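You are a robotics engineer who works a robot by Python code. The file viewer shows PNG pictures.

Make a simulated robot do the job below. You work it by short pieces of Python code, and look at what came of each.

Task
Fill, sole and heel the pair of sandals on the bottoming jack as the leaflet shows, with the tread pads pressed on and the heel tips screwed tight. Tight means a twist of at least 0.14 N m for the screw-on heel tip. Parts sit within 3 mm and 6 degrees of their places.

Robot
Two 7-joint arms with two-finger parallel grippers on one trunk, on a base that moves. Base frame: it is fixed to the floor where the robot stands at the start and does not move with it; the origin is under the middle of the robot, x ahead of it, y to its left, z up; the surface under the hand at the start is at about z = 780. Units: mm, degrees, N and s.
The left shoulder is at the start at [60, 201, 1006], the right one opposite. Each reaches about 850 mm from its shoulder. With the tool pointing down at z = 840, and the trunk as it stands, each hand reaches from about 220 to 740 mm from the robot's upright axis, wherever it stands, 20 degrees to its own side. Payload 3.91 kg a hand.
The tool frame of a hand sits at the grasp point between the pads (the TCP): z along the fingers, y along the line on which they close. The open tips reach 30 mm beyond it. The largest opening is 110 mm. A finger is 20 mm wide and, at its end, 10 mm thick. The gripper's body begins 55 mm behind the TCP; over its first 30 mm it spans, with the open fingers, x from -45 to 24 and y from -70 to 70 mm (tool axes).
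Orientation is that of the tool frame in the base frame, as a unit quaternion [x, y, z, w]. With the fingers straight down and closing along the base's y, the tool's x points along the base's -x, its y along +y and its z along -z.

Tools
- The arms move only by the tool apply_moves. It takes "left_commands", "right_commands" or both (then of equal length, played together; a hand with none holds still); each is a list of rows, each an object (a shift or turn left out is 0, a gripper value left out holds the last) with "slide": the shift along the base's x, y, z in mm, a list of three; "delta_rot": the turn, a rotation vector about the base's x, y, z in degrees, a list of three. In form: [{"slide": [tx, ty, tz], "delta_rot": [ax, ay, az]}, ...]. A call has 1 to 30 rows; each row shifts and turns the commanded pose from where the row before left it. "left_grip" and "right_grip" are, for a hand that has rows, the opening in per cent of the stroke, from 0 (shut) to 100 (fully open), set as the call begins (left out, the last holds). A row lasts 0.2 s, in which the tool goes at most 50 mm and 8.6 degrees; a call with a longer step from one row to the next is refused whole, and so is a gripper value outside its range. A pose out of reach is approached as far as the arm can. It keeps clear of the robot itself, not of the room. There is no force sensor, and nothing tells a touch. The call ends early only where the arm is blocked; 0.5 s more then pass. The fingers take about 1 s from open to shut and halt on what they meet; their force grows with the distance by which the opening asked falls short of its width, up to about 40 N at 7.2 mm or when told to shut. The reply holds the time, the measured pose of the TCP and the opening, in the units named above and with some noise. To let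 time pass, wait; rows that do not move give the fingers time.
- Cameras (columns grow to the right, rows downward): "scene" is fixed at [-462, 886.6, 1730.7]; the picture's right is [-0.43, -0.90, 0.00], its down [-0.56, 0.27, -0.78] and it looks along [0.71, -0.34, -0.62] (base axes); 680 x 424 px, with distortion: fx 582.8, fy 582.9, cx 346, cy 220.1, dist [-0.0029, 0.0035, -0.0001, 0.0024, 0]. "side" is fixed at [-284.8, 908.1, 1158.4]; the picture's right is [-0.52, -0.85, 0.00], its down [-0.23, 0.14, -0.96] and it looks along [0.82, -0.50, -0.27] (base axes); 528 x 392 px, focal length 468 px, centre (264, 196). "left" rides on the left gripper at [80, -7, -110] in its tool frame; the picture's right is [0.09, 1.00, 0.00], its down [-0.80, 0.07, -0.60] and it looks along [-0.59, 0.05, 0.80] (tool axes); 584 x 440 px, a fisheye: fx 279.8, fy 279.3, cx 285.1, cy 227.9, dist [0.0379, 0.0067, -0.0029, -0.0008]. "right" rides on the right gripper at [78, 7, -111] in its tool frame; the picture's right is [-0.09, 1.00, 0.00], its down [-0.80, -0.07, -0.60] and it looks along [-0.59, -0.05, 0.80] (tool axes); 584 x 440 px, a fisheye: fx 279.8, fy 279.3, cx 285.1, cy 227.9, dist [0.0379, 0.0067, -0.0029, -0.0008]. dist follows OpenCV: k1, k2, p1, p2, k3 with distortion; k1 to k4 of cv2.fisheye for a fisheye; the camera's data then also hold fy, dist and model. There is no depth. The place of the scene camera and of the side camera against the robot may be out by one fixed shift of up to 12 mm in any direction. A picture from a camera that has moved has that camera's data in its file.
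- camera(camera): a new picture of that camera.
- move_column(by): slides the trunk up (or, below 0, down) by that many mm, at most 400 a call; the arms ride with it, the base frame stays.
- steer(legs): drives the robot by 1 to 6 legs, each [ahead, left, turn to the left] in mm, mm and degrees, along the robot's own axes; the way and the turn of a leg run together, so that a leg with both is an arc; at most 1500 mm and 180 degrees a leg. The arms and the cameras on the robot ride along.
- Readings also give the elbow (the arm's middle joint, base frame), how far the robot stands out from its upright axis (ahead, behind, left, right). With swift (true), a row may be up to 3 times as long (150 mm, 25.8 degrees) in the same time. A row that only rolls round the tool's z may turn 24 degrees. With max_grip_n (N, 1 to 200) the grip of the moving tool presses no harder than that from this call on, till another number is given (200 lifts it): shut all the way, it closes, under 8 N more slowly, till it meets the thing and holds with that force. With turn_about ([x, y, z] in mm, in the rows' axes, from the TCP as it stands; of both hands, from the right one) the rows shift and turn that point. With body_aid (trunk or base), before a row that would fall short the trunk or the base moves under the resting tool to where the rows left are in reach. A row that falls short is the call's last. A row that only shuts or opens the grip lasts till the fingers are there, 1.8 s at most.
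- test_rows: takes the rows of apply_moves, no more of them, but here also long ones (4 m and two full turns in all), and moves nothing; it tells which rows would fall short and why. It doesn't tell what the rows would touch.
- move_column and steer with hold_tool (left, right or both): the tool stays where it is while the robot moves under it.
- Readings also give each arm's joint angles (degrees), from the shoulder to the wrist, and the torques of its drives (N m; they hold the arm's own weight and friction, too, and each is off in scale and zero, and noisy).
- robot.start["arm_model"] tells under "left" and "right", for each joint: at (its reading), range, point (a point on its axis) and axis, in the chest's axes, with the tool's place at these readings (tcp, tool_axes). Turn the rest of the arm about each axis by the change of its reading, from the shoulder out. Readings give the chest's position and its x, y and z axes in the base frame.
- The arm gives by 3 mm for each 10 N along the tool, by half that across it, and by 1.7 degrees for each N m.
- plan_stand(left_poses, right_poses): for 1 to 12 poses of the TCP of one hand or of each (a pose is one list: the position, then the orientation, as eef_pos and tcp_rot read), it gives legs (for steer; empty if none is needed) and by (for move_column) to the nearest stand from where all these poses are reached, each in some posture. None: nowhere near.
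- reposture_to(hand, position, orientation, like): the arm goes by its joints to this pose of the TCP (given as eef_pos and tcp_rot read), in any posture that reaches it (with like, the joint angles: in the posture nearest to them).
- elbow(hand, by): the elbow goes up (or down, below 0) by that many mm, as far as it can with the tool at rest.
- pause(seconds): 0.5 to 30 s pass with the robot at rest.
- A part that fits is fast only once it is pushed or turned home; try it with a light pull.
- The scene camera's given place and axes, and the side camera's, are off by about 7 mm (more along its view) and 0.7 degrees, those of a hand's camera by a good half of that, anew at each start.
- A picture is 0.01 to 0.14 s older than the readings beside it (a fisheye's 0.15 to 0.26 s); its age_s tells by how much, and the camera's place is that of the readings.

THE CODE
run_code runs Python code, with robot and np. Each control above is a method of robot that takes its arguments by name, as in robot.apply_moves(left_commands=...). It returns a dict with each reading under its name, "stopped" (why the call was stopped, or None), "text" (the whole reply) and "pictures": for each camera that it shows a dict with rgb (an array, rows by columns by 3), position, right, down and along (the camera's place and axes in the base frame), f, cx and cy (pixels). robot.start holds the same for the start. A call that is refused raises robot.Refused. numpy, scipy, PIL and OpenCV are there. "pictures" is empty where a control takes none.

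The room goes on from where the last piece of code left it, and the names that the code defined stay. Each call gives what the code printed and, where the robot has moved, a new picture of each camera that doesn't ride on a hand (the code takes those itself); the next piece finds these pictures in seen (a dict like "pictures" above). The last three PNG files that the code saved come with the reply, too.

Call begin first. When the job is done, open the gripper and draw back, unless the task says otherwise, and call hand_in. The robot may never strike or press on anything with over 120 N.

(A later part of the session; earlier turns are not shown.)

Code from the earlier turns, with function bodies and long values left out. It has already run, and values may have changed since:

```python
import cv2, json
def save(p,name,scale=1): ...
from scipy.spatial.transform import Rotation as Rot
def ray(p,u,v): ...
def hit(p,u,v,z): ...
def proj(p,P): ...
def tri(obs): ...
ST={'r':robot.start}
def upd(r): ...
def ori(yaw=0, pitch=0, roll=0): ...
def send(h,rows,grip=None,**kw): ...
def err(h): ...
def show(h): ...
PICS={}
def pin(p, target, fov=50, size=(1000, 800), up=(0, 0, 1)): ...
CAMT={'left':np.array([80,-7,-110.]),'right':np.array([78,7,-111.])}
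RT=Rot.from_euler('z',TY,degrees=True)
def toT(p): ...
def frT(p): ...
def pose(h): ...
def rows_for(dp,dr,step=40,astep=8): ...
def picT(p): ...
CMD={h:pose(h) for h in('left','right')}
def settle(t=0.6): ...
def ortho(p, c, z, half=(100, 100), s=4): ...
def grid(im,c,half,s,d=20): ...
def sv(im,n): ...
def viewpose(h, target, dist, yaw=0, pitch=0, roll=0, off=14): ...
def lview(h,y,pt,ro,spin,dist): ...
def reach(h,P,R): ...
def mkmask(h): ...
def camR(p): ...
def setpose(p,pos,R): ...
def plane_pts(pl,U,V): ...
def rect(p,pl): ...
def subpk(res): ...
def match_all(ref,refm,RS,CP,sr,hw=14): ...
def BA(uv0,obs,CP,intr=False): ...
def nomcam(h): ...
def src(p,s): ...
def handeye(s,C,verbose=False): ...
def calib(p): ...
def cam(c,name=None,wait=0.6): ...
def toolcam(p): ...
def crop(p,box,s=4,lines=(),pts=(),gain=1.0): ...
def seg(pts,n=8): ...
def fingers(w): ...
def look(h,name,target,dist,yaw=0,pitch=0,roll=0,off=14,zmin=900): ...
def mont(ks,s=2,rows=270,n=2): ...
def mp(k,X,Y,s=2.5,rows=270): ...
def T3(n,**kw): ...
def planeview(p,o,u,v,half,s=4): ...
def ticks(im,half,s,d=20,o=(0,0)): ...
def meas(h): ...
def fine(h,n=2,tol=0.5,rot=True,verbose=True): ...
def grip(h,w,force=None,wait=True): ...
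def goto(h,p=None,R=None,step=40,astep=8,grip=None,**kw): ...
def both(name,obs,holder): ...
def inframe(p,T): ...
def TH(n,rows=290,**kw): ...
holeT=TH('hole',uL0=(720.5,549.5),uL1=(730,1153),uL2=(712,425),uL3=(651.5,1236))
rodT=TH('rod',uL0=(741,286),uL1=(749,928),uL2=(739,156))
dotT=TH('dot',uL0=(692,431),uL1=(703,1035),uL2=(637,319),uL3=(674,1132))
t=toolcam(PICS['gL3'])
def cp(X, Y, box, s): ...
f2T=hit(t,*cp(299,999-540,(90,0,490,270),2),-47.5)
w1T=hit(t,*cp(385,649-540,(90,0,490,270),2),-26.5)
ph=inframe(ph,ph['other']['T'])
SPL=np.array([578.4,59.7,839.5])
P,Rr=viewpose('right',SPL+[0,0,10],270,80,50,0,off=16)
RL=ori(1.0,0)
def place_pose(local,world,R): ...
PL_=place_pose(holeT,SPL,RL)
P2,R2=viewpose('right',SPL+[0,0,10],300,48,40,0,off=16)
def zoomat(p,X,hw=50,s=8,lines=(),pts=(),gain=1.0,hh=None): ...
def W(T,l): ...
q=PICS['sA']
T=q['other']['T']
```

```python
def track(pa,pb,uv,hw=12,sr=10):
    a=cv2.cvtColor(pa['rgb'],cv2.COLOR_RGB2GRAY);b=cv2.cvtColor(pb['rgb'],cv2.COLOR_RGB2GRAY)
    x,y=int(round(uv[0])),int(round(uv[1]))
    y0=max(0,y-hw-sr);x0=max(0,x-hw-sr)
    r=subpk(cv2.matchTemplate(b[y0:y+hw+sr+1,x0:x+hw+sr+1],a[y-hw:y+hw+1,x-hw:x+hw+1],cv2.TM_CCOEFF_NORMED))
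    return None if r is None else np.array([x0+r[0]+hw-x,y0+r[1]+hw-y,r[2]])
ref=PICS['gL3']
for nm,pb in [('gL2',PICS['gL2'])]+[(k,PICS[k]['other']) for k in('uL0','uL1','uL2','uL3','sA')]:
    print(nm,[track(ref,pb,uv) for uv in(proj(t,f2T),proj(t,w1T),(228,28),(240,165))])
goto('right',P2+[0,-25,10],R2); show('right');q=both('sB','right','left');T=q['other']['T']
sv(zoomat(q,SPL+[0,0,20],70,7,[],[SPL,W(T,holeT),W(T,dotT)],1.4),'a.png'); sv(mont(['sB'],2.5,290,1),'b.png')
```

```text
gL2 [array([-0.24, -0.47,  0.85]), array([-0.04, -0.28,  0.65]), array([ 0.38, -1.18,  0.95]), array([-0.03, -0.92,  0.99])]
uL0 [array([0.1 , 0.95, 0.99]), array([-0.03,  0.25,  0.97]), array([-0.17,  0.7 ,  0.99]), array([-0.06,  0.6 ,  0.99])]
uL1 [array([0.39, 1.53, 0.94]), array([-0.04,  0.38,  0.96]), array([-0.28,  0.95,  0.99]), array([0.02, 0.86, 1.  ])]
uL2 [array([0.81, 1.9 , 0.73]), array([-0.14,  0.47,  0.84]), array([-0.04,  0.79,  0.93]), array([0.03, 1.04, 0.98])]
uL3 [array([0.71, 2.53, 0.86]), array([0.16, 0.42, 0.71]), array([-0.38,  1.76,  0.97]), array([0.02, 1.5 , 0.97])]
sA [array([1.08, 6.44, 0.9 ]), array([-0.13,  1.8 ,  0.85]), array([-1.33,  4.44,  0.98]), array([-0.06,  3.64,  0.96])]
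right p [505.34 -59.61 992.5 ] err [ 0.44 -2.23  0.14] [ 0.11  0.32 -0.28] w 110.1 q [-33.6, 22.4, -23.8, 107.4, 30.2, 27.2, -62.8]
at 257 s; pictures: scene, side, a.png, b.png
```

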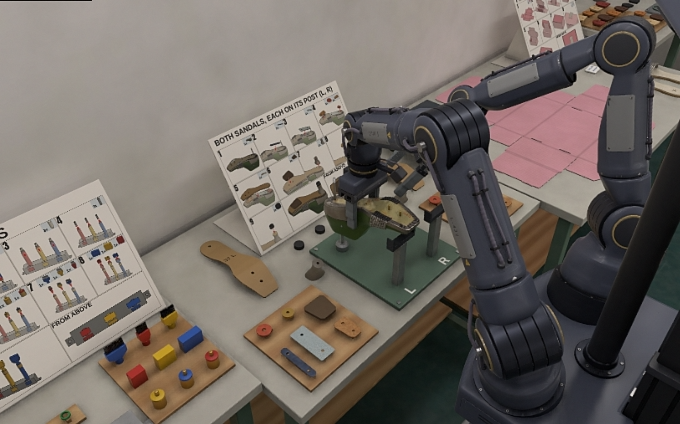

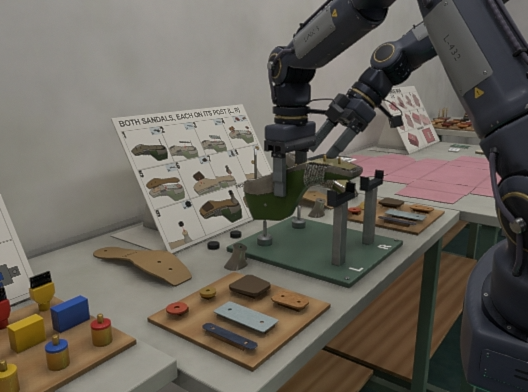

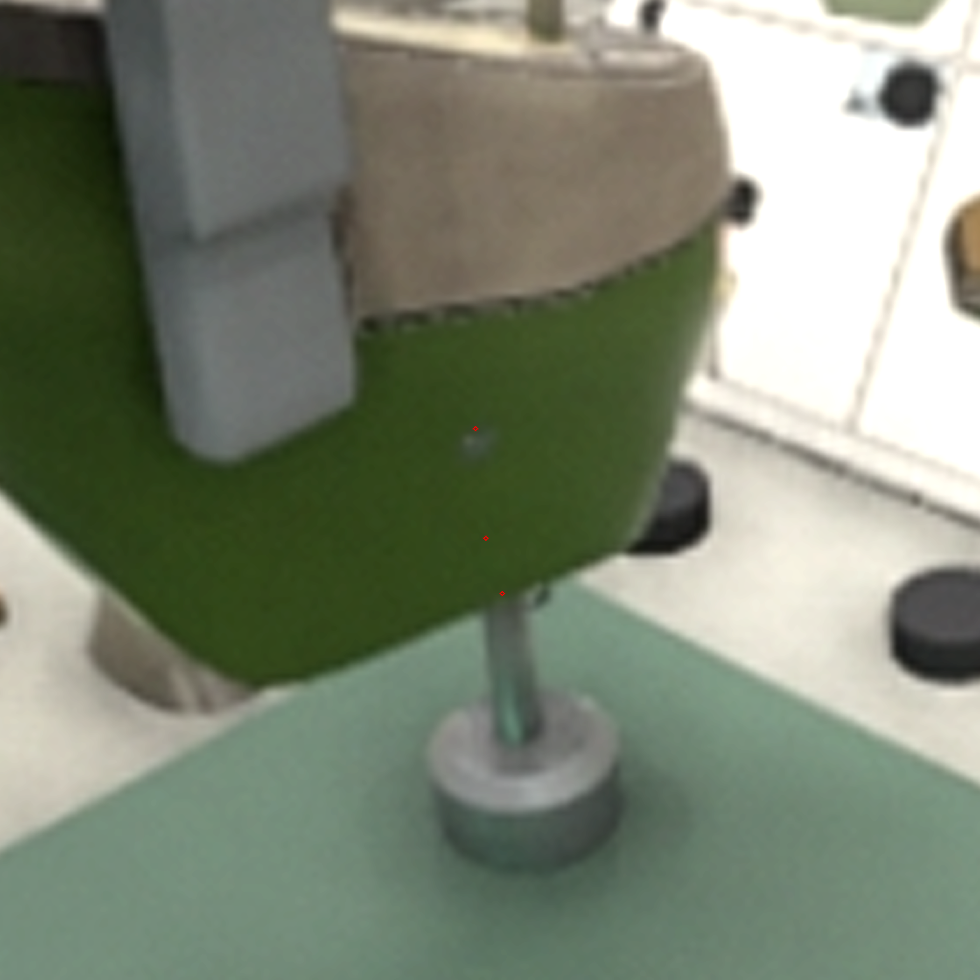

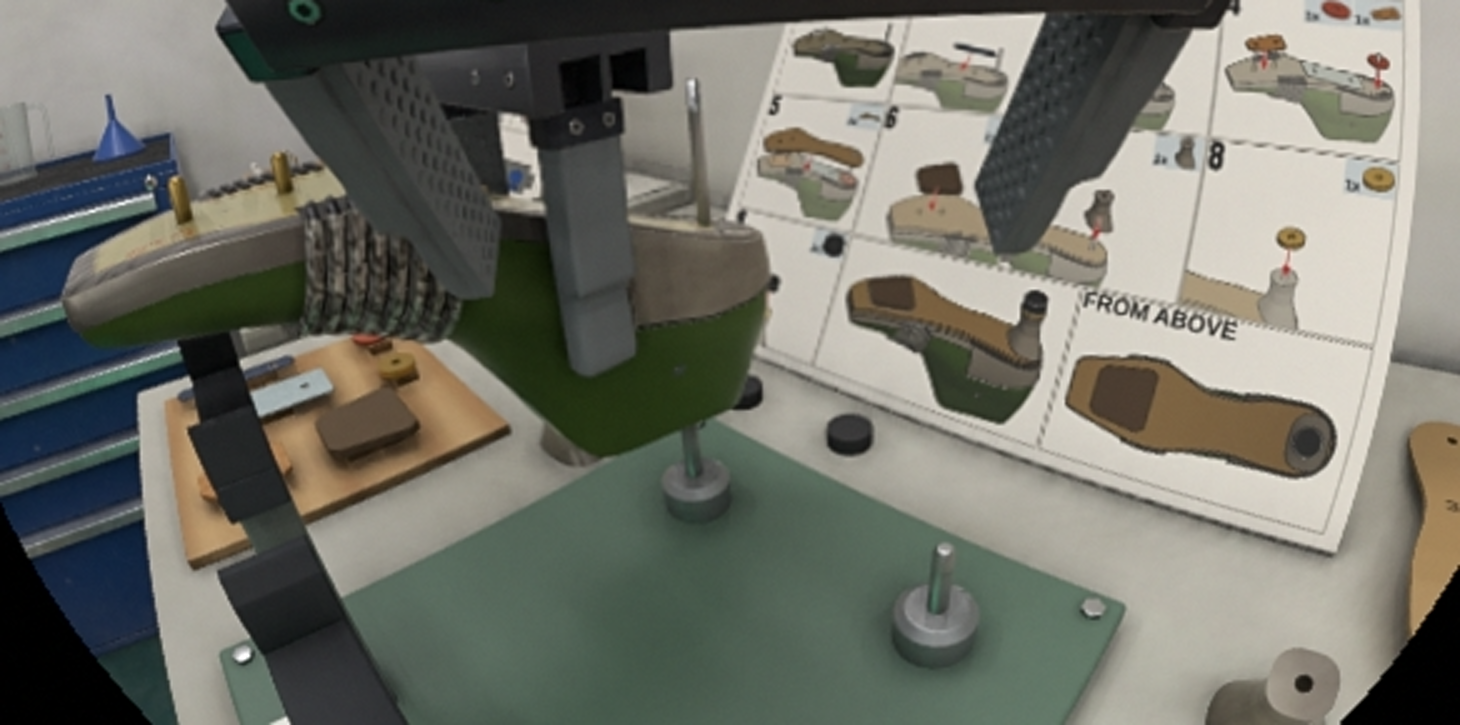

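```python
def zp(p,X,x,y,hw=70,s=7,hh=None):
    u,v=proj(p,X);hh=hh or hw;return (p,*cp(x,y,(u-hw,v-hh,u+hw,v+hh),s))
Z=SPL+[0,0,20];A_,B_=PICS['sA'],PICS['sB']
dotW,e=tri([zp(A_,Z,344,368),zp(B_,Z,475,443)]);print(dotW,e)
def vaxis(obs):
    # vertical line through rays (a,b)
    A=[];b=[]
    for p,u,v in obs:
        d=ray(p,u,v);n=np.array([-d[1],d[0]]);n/=np.linalg.norm(n);A.append(n);b.append(n@p['position'][:2])
    x=np.linalg.lstsq(np.array(A),np.array(b),rcond=None)[0];return x,np.array(A)@x-b
sp,e=vaxis([zp(A_,Z,498,640),zp(A_,Z,515,800),zp(B_,Z,506,612),zp(B_,Z,518,735)]);print(sp,e)
d6=track(ref,B_['other'],proj(t,f2T));print(d6)
ang=(d6[1]-1.7)*0.18
holeW=dotW+(Rot.from_euler('y',ang,degrees=True)*B_['other']['T'][1]).apply(holeT-dotT);print(holeW,'offset',holeW[:2]-sp,ang)
```

```text
[558.75  35.99 886.82] [[0.1, -0.2], [-0.0, 0.2]]
[577.69  58.8 ] [-0.11  0.11  0.3  -0.3 ]
[1.25 6.96 0.89]
[575.73  59.8  848.69] offset [-1.97  1.01] 0.9463695820864437
at 257 s; pictures: none, as the robot has not moved
```

```python
def turn_about(h,pt,dR,dp=(0,0,0),**kw):
    P,R=CMD[h]; pt=np.array(pt,float); return goto(h,pt+dR.apply(P-pt)+np.array(dp,float),dR*R,**kw)
def rel(h,d,**kw): return goto(h,CMD[h][0]+np.array(d,float),**kw)
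turn_about('left',holeW,Rot.from_euler('y',-1.2,degrees=True),[1.9,-0.9,0])
pa=cam('left'); print(pa['T'][0],ST['r']['left_joint torques'])
uvf=proj(t,f2T)+[1,7]
for dz in(-6,-3,-3,-3,-3):
    rel('left',[0,0,dz],step=3); pb=cam('left',wait=0.5); d=track(pa,pb,uvf)
    print(pb['T'][0],d,ST['r']['left_joint torques'])
    if d is None or abs(d[1])>3: break
q=both('sC','right','left');T=q['other']['T']
sv(zoomat(q,SPL+[0,0,20],70,7,[],[SPL],1.4),'a.png'); sv(mont(['sC'],2.5,290,1),'b.png')
```

```text
[518.9   57.45 941.51] [-6.81, -15.72, 0.21, -6.6, 0.15, 0.07, -0.04]
[518.23  57.58 935.94] [0.14 0.16 0.99] [-6.89, -16.16, 0.24, -6.71, 0.13, 0.11, -0.05]
[518.83  57.7  932.22] [ 0.03 -0.97  0.99] [-7.75, -15.37, 1.46, -6.48, 0.76, 0.09, -0.18]
[519.3   57.74 929.17] [ 0.12 -0.96  0.99] [-7.82, -15.5, 1.43, -6.68, 0.69, -0.13, -0.19]
[518.18  57.52 927.11] [ 0.1  -0.92  0.99] [-7.53, -16.42, 1.36, -6.56, 0.54, 0.12, -0.15]
[518.34  56.59 924.3 ] [ 0.03 -1.3   0.98] [-8.01, -15.38, 1.72, -6.35, 0.79, 0.01, -0.18]
at 264 s; pictures: scene, side, a.png, b.png
```

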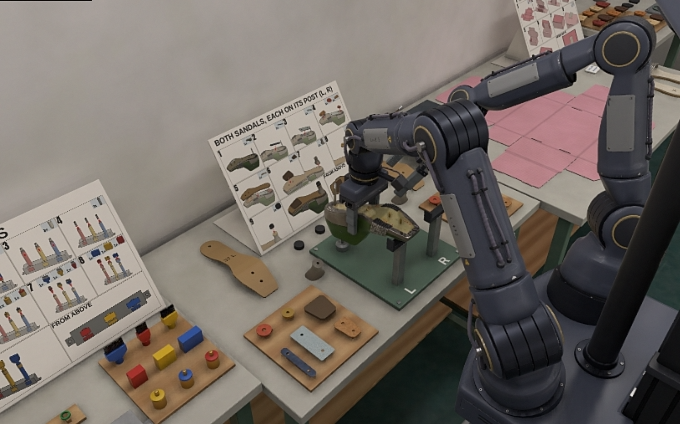

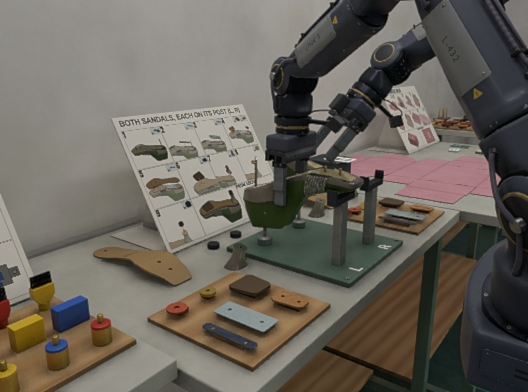

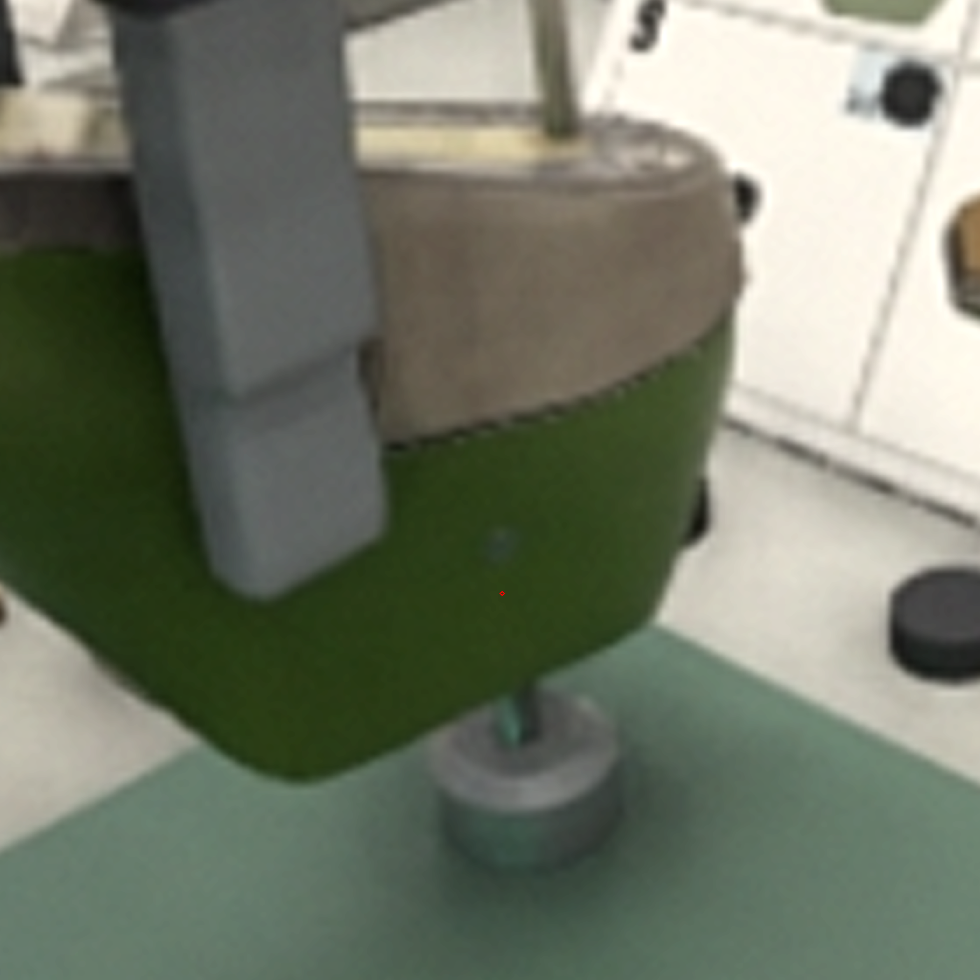

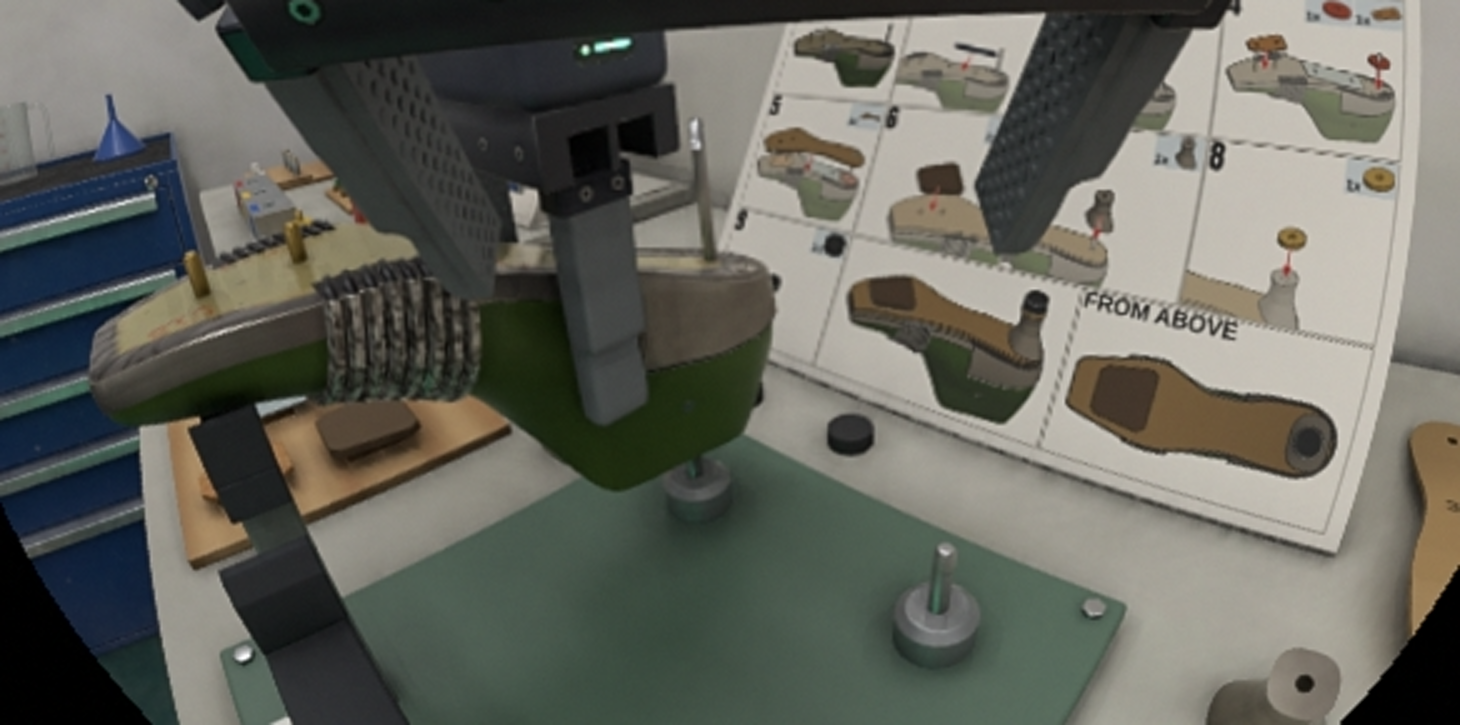

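```python
tq=lambda h: np.array(ST['r'][h+'_joint torques'])
for dz in(-5,-5,-4,-3,-2,-2,-2,-2,-1.5):
    rel('left',[0,0,dz],step=3); pb=cam('left',wait=0.5); d=track(pa,pb,uvf)
    print(CMD['left'][0][2].round(1),pb['T'][0],d,tq('left'))
    if d is None or abs(d[1])>5 or tq('left')[1]>-11.5: break
q=both('sC','right','left');T=q['other']['T']
sv(mont(['sC'],2.5,290,1),'b.png')
```

```text
917.7 [517.8   58.19 919.  ] [-0.01 -2.34  0.98] [ -7.88 -15.35   1.48  -6.17   0.78   0.25  -0.15]
912.7 [518.8   58.43 914.87] [-0.12 -1.76  0.99] [ -7.82 -15.13   1.52  -5.42   0.86   0.37  -0.01]
908.7 [519.6   58.17 912.27] [0.12 1.83 0.99] [ -7.11 -12.74   1.51  -3.71   1.01   0.37   0.02]
905.7 [519.65  57.17 910.98] [0.21 6.16 0.98] [ -7.24 -11.51   1.84  -3.4    1.12   0.11   0.01]
at 270 s; pictures: scene, side, b.png
```

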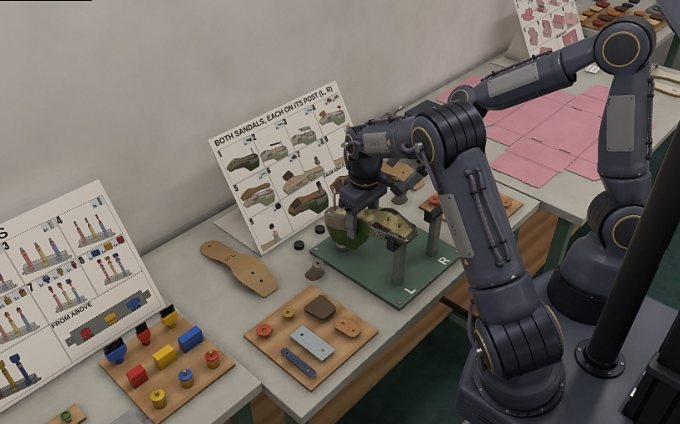

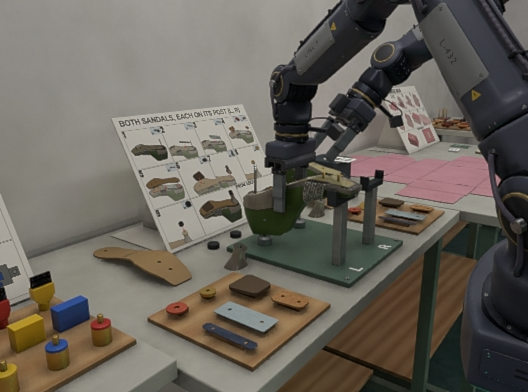

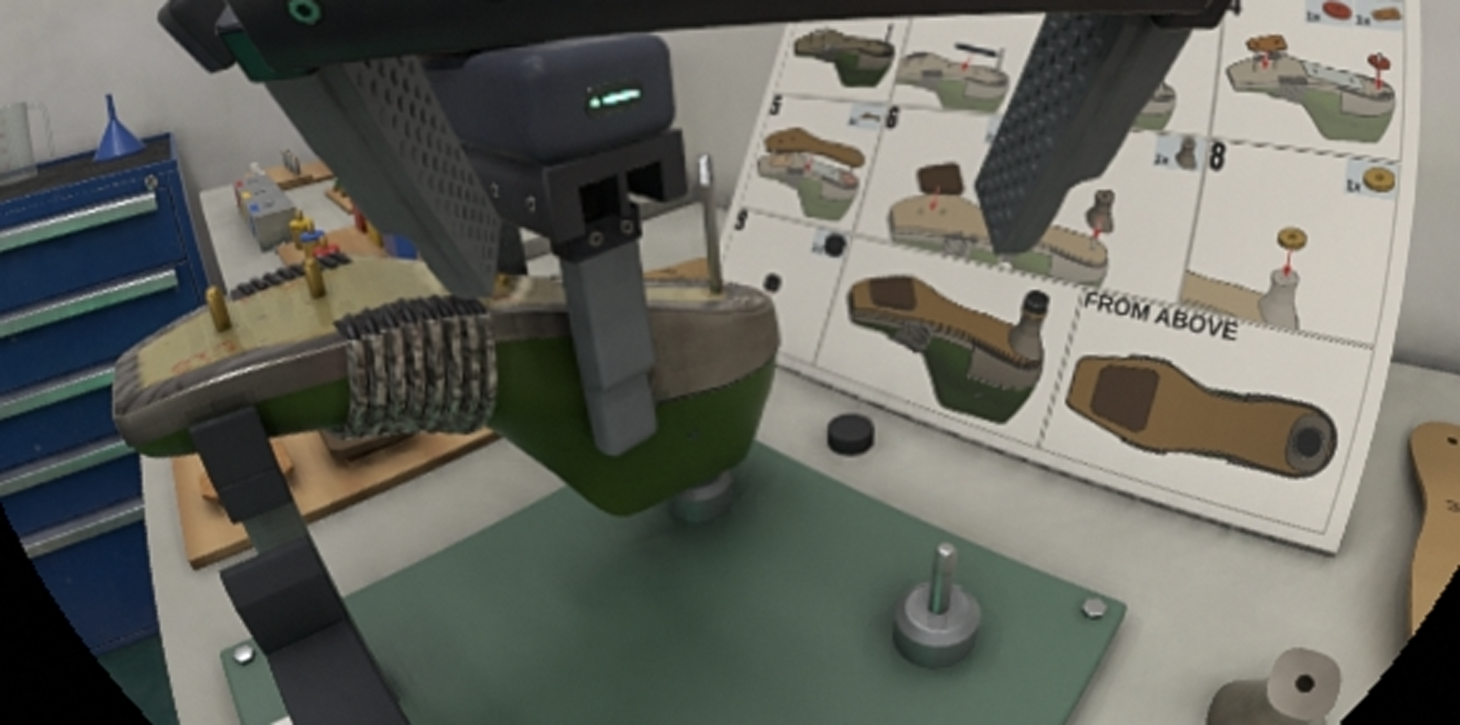

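```python
rel('left',[0,0,2.5])
P,Rr=viewpose('right',[520,60,870],290,85,52,0,off=18);print(P,P+Rr.apply(CAMT['right']))
goto('right',P+[0,0,30],Rr);goto('right',P,Rr); q=both('sD','right','left')
sv(mont(['sD'],2.5,290,1),'b.png')
im=planeview(q,[520,35,890],[1,0,0],[0,0,1],(160,110),4.5); sv(ticks(np.clip(im*1.4,0,255).astype(np.uint8),(160,110),4.5,o=(520,890)),'a.png')
```

```text
[515.03 -77.11 962.31] [ 496.25 -211.47  969.19]
at 273 s; pictures: scene, side, b.png, a.png
```

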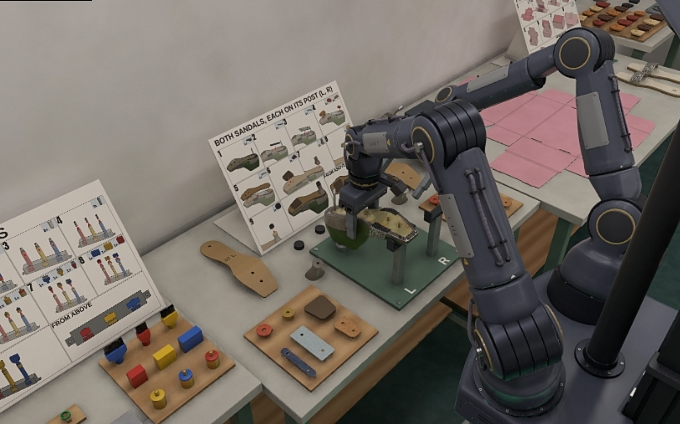

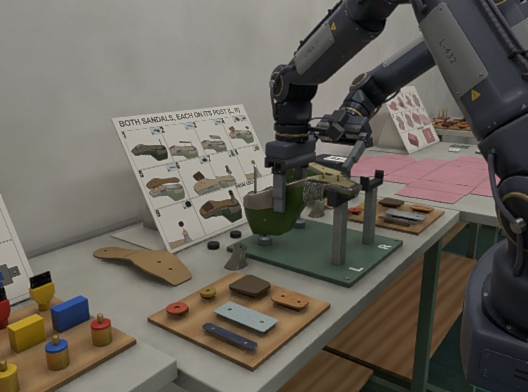

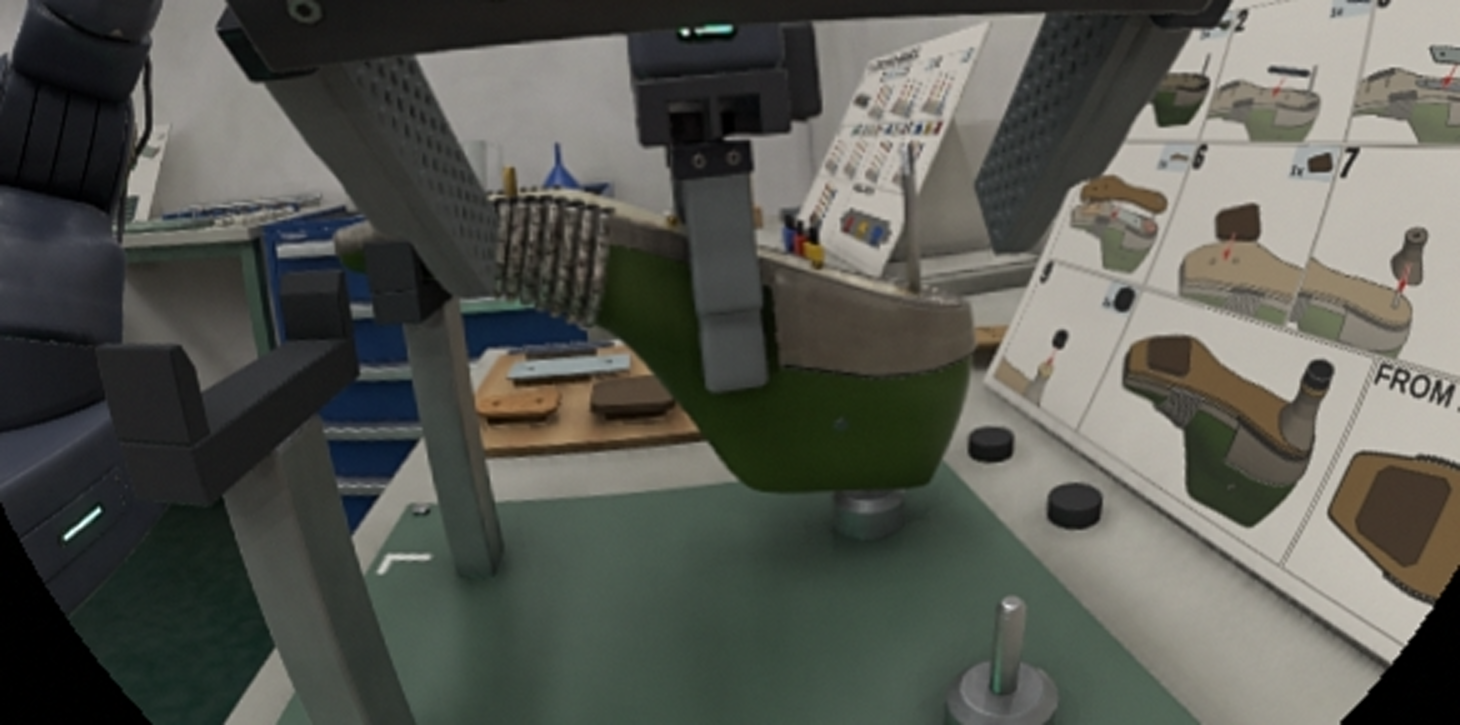

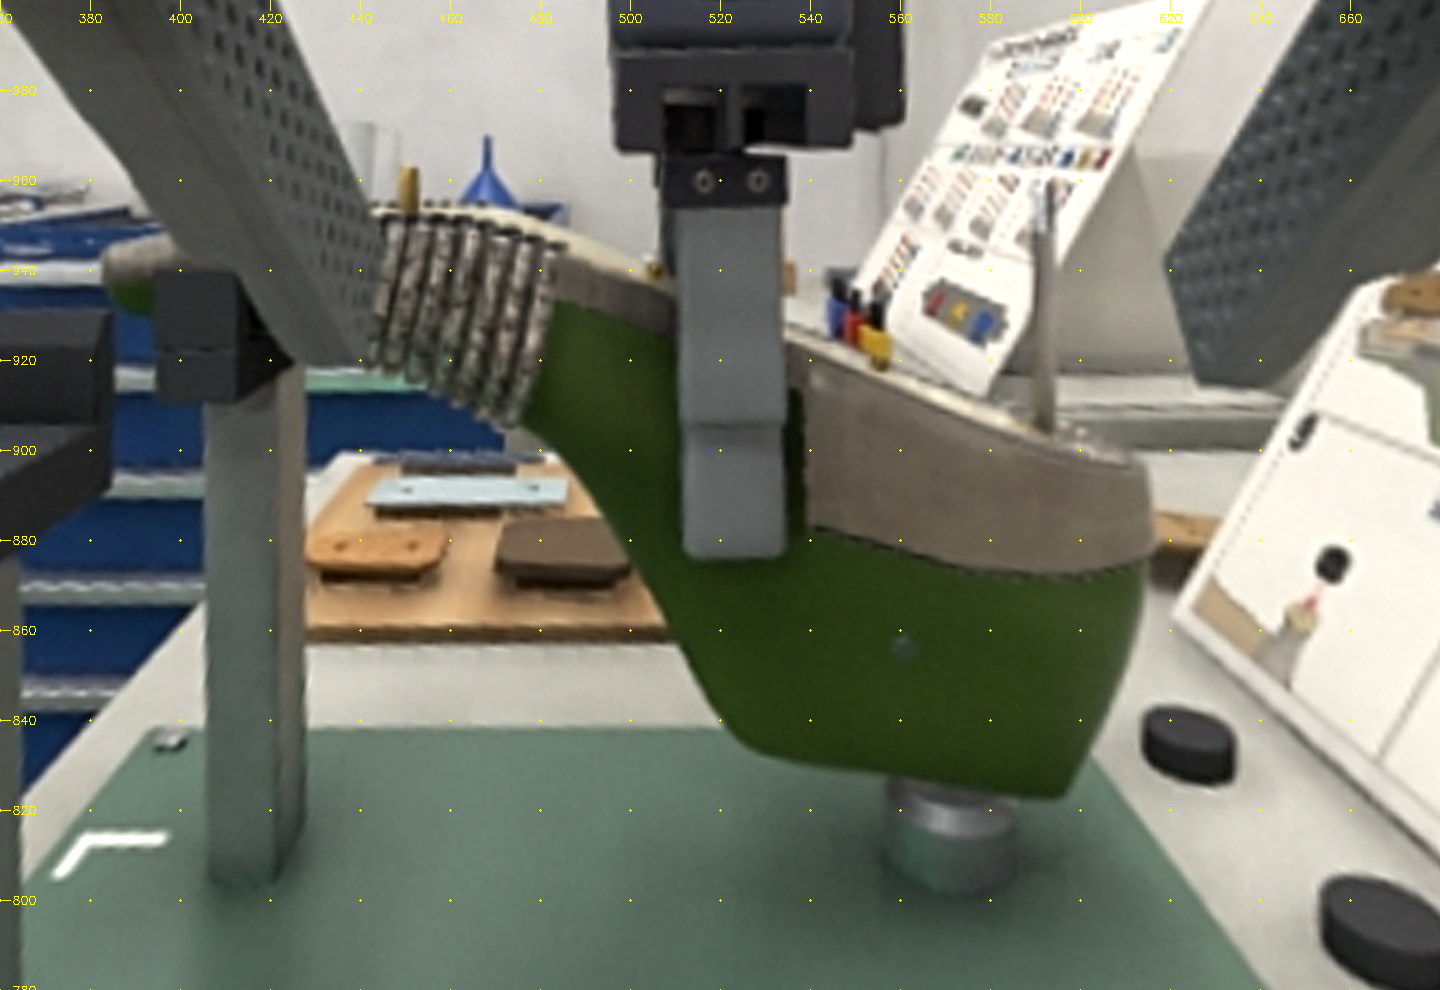

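```python
grip('left',76); q2=both('sE','right','left')
im=planeview(q2,[520,35,890],[1,0,0],[0,0,1],(160,110),4.5); sv(ticks(np.clip(im*1.4,0,255).astype(np.uint8),(160,110),4.5,o=(520,890)),'a.png')
for nm,X_ in(('dot',[560.5,35,856]),('rodtop',[592,35,957]),('f2',[451,35,960]),('toe',[386,35,940]),('collar',[572,35,808])):
    print(nm,track(q,q2,proj(q,X_),hw=6,sr=14))
```

```text
dot [ 0.15 -0.12  0.85]
rodtop [-0.08 -0.11  0.95]
f2 [0.   0.08 1.  ]
toe [-0.06 -0.18  0.99]
collar [-0.24  0.12  0.99]
at 275 s; pictures: scene, side, a.png
```

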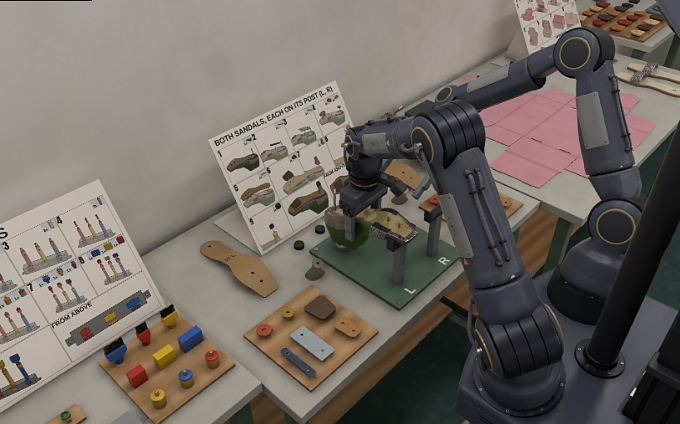

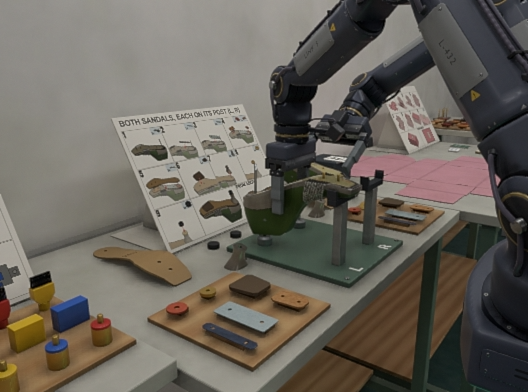

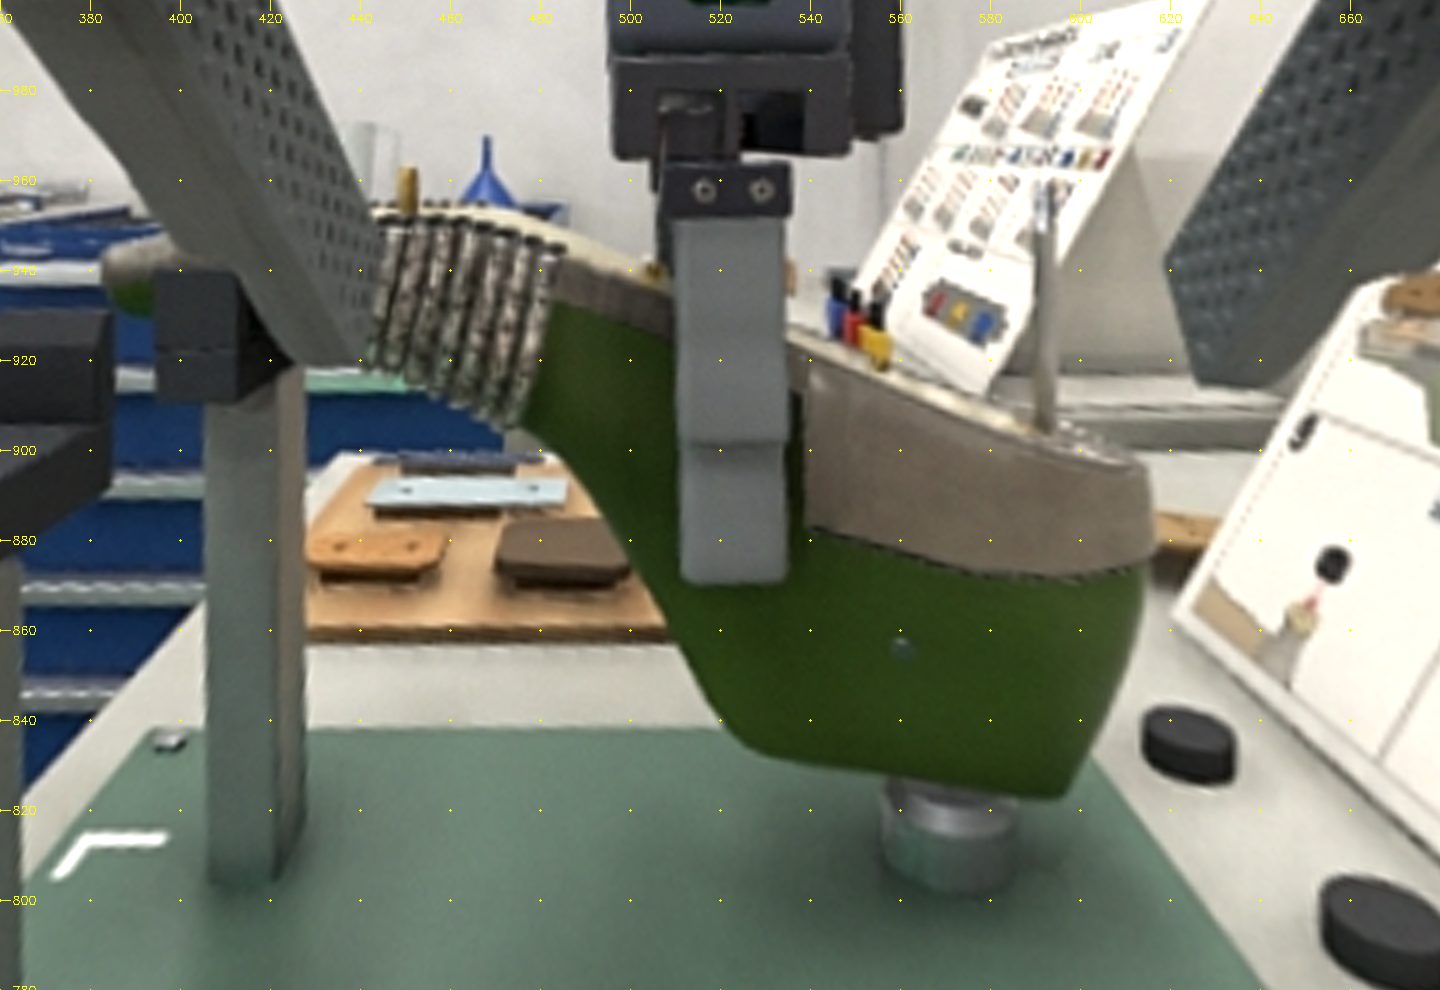

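```python
rel('left',[0,0,130],step=20)
goto('left',[430,230,1100],ori(0,0),grip=100)
q=cam('right','P0')
goto('right',CMD['right'][0]+[0,-10,90])
look('right','P1',[520,60,930],230,85,40,0,off=16,zmin=960)
look('right','P2',[520,60,930],240,40,30,0,off=16,zmin=990)
goto('right',[440,-200,1130],ori(20,10))
goto('right',[430,-300,1130],ori(0,0))
look('left','P3',[520,60,935],230,-85,40,0,off=16,zmin=960)
look('left','P4',[520,60,935],230,-40,25,0,off=16,zmin=1000)
look('left','P5',[510,60,935],240,0,-10,0,off=14,zmin=1010)
look('left','P6',[510,60,935],240,0,25,0,off=14,zmin=1010)
sv(mont(['P1','P2'],2.5,270,1),'a.png');sv(mont(['P3','P4'],2.5,270,1),'b.png');sv(mont(['P5','P6'],2.5,270,1),'c.png')
```

```text
at 297 s; pictures: scene, side, a.png, b.png, c.png
```

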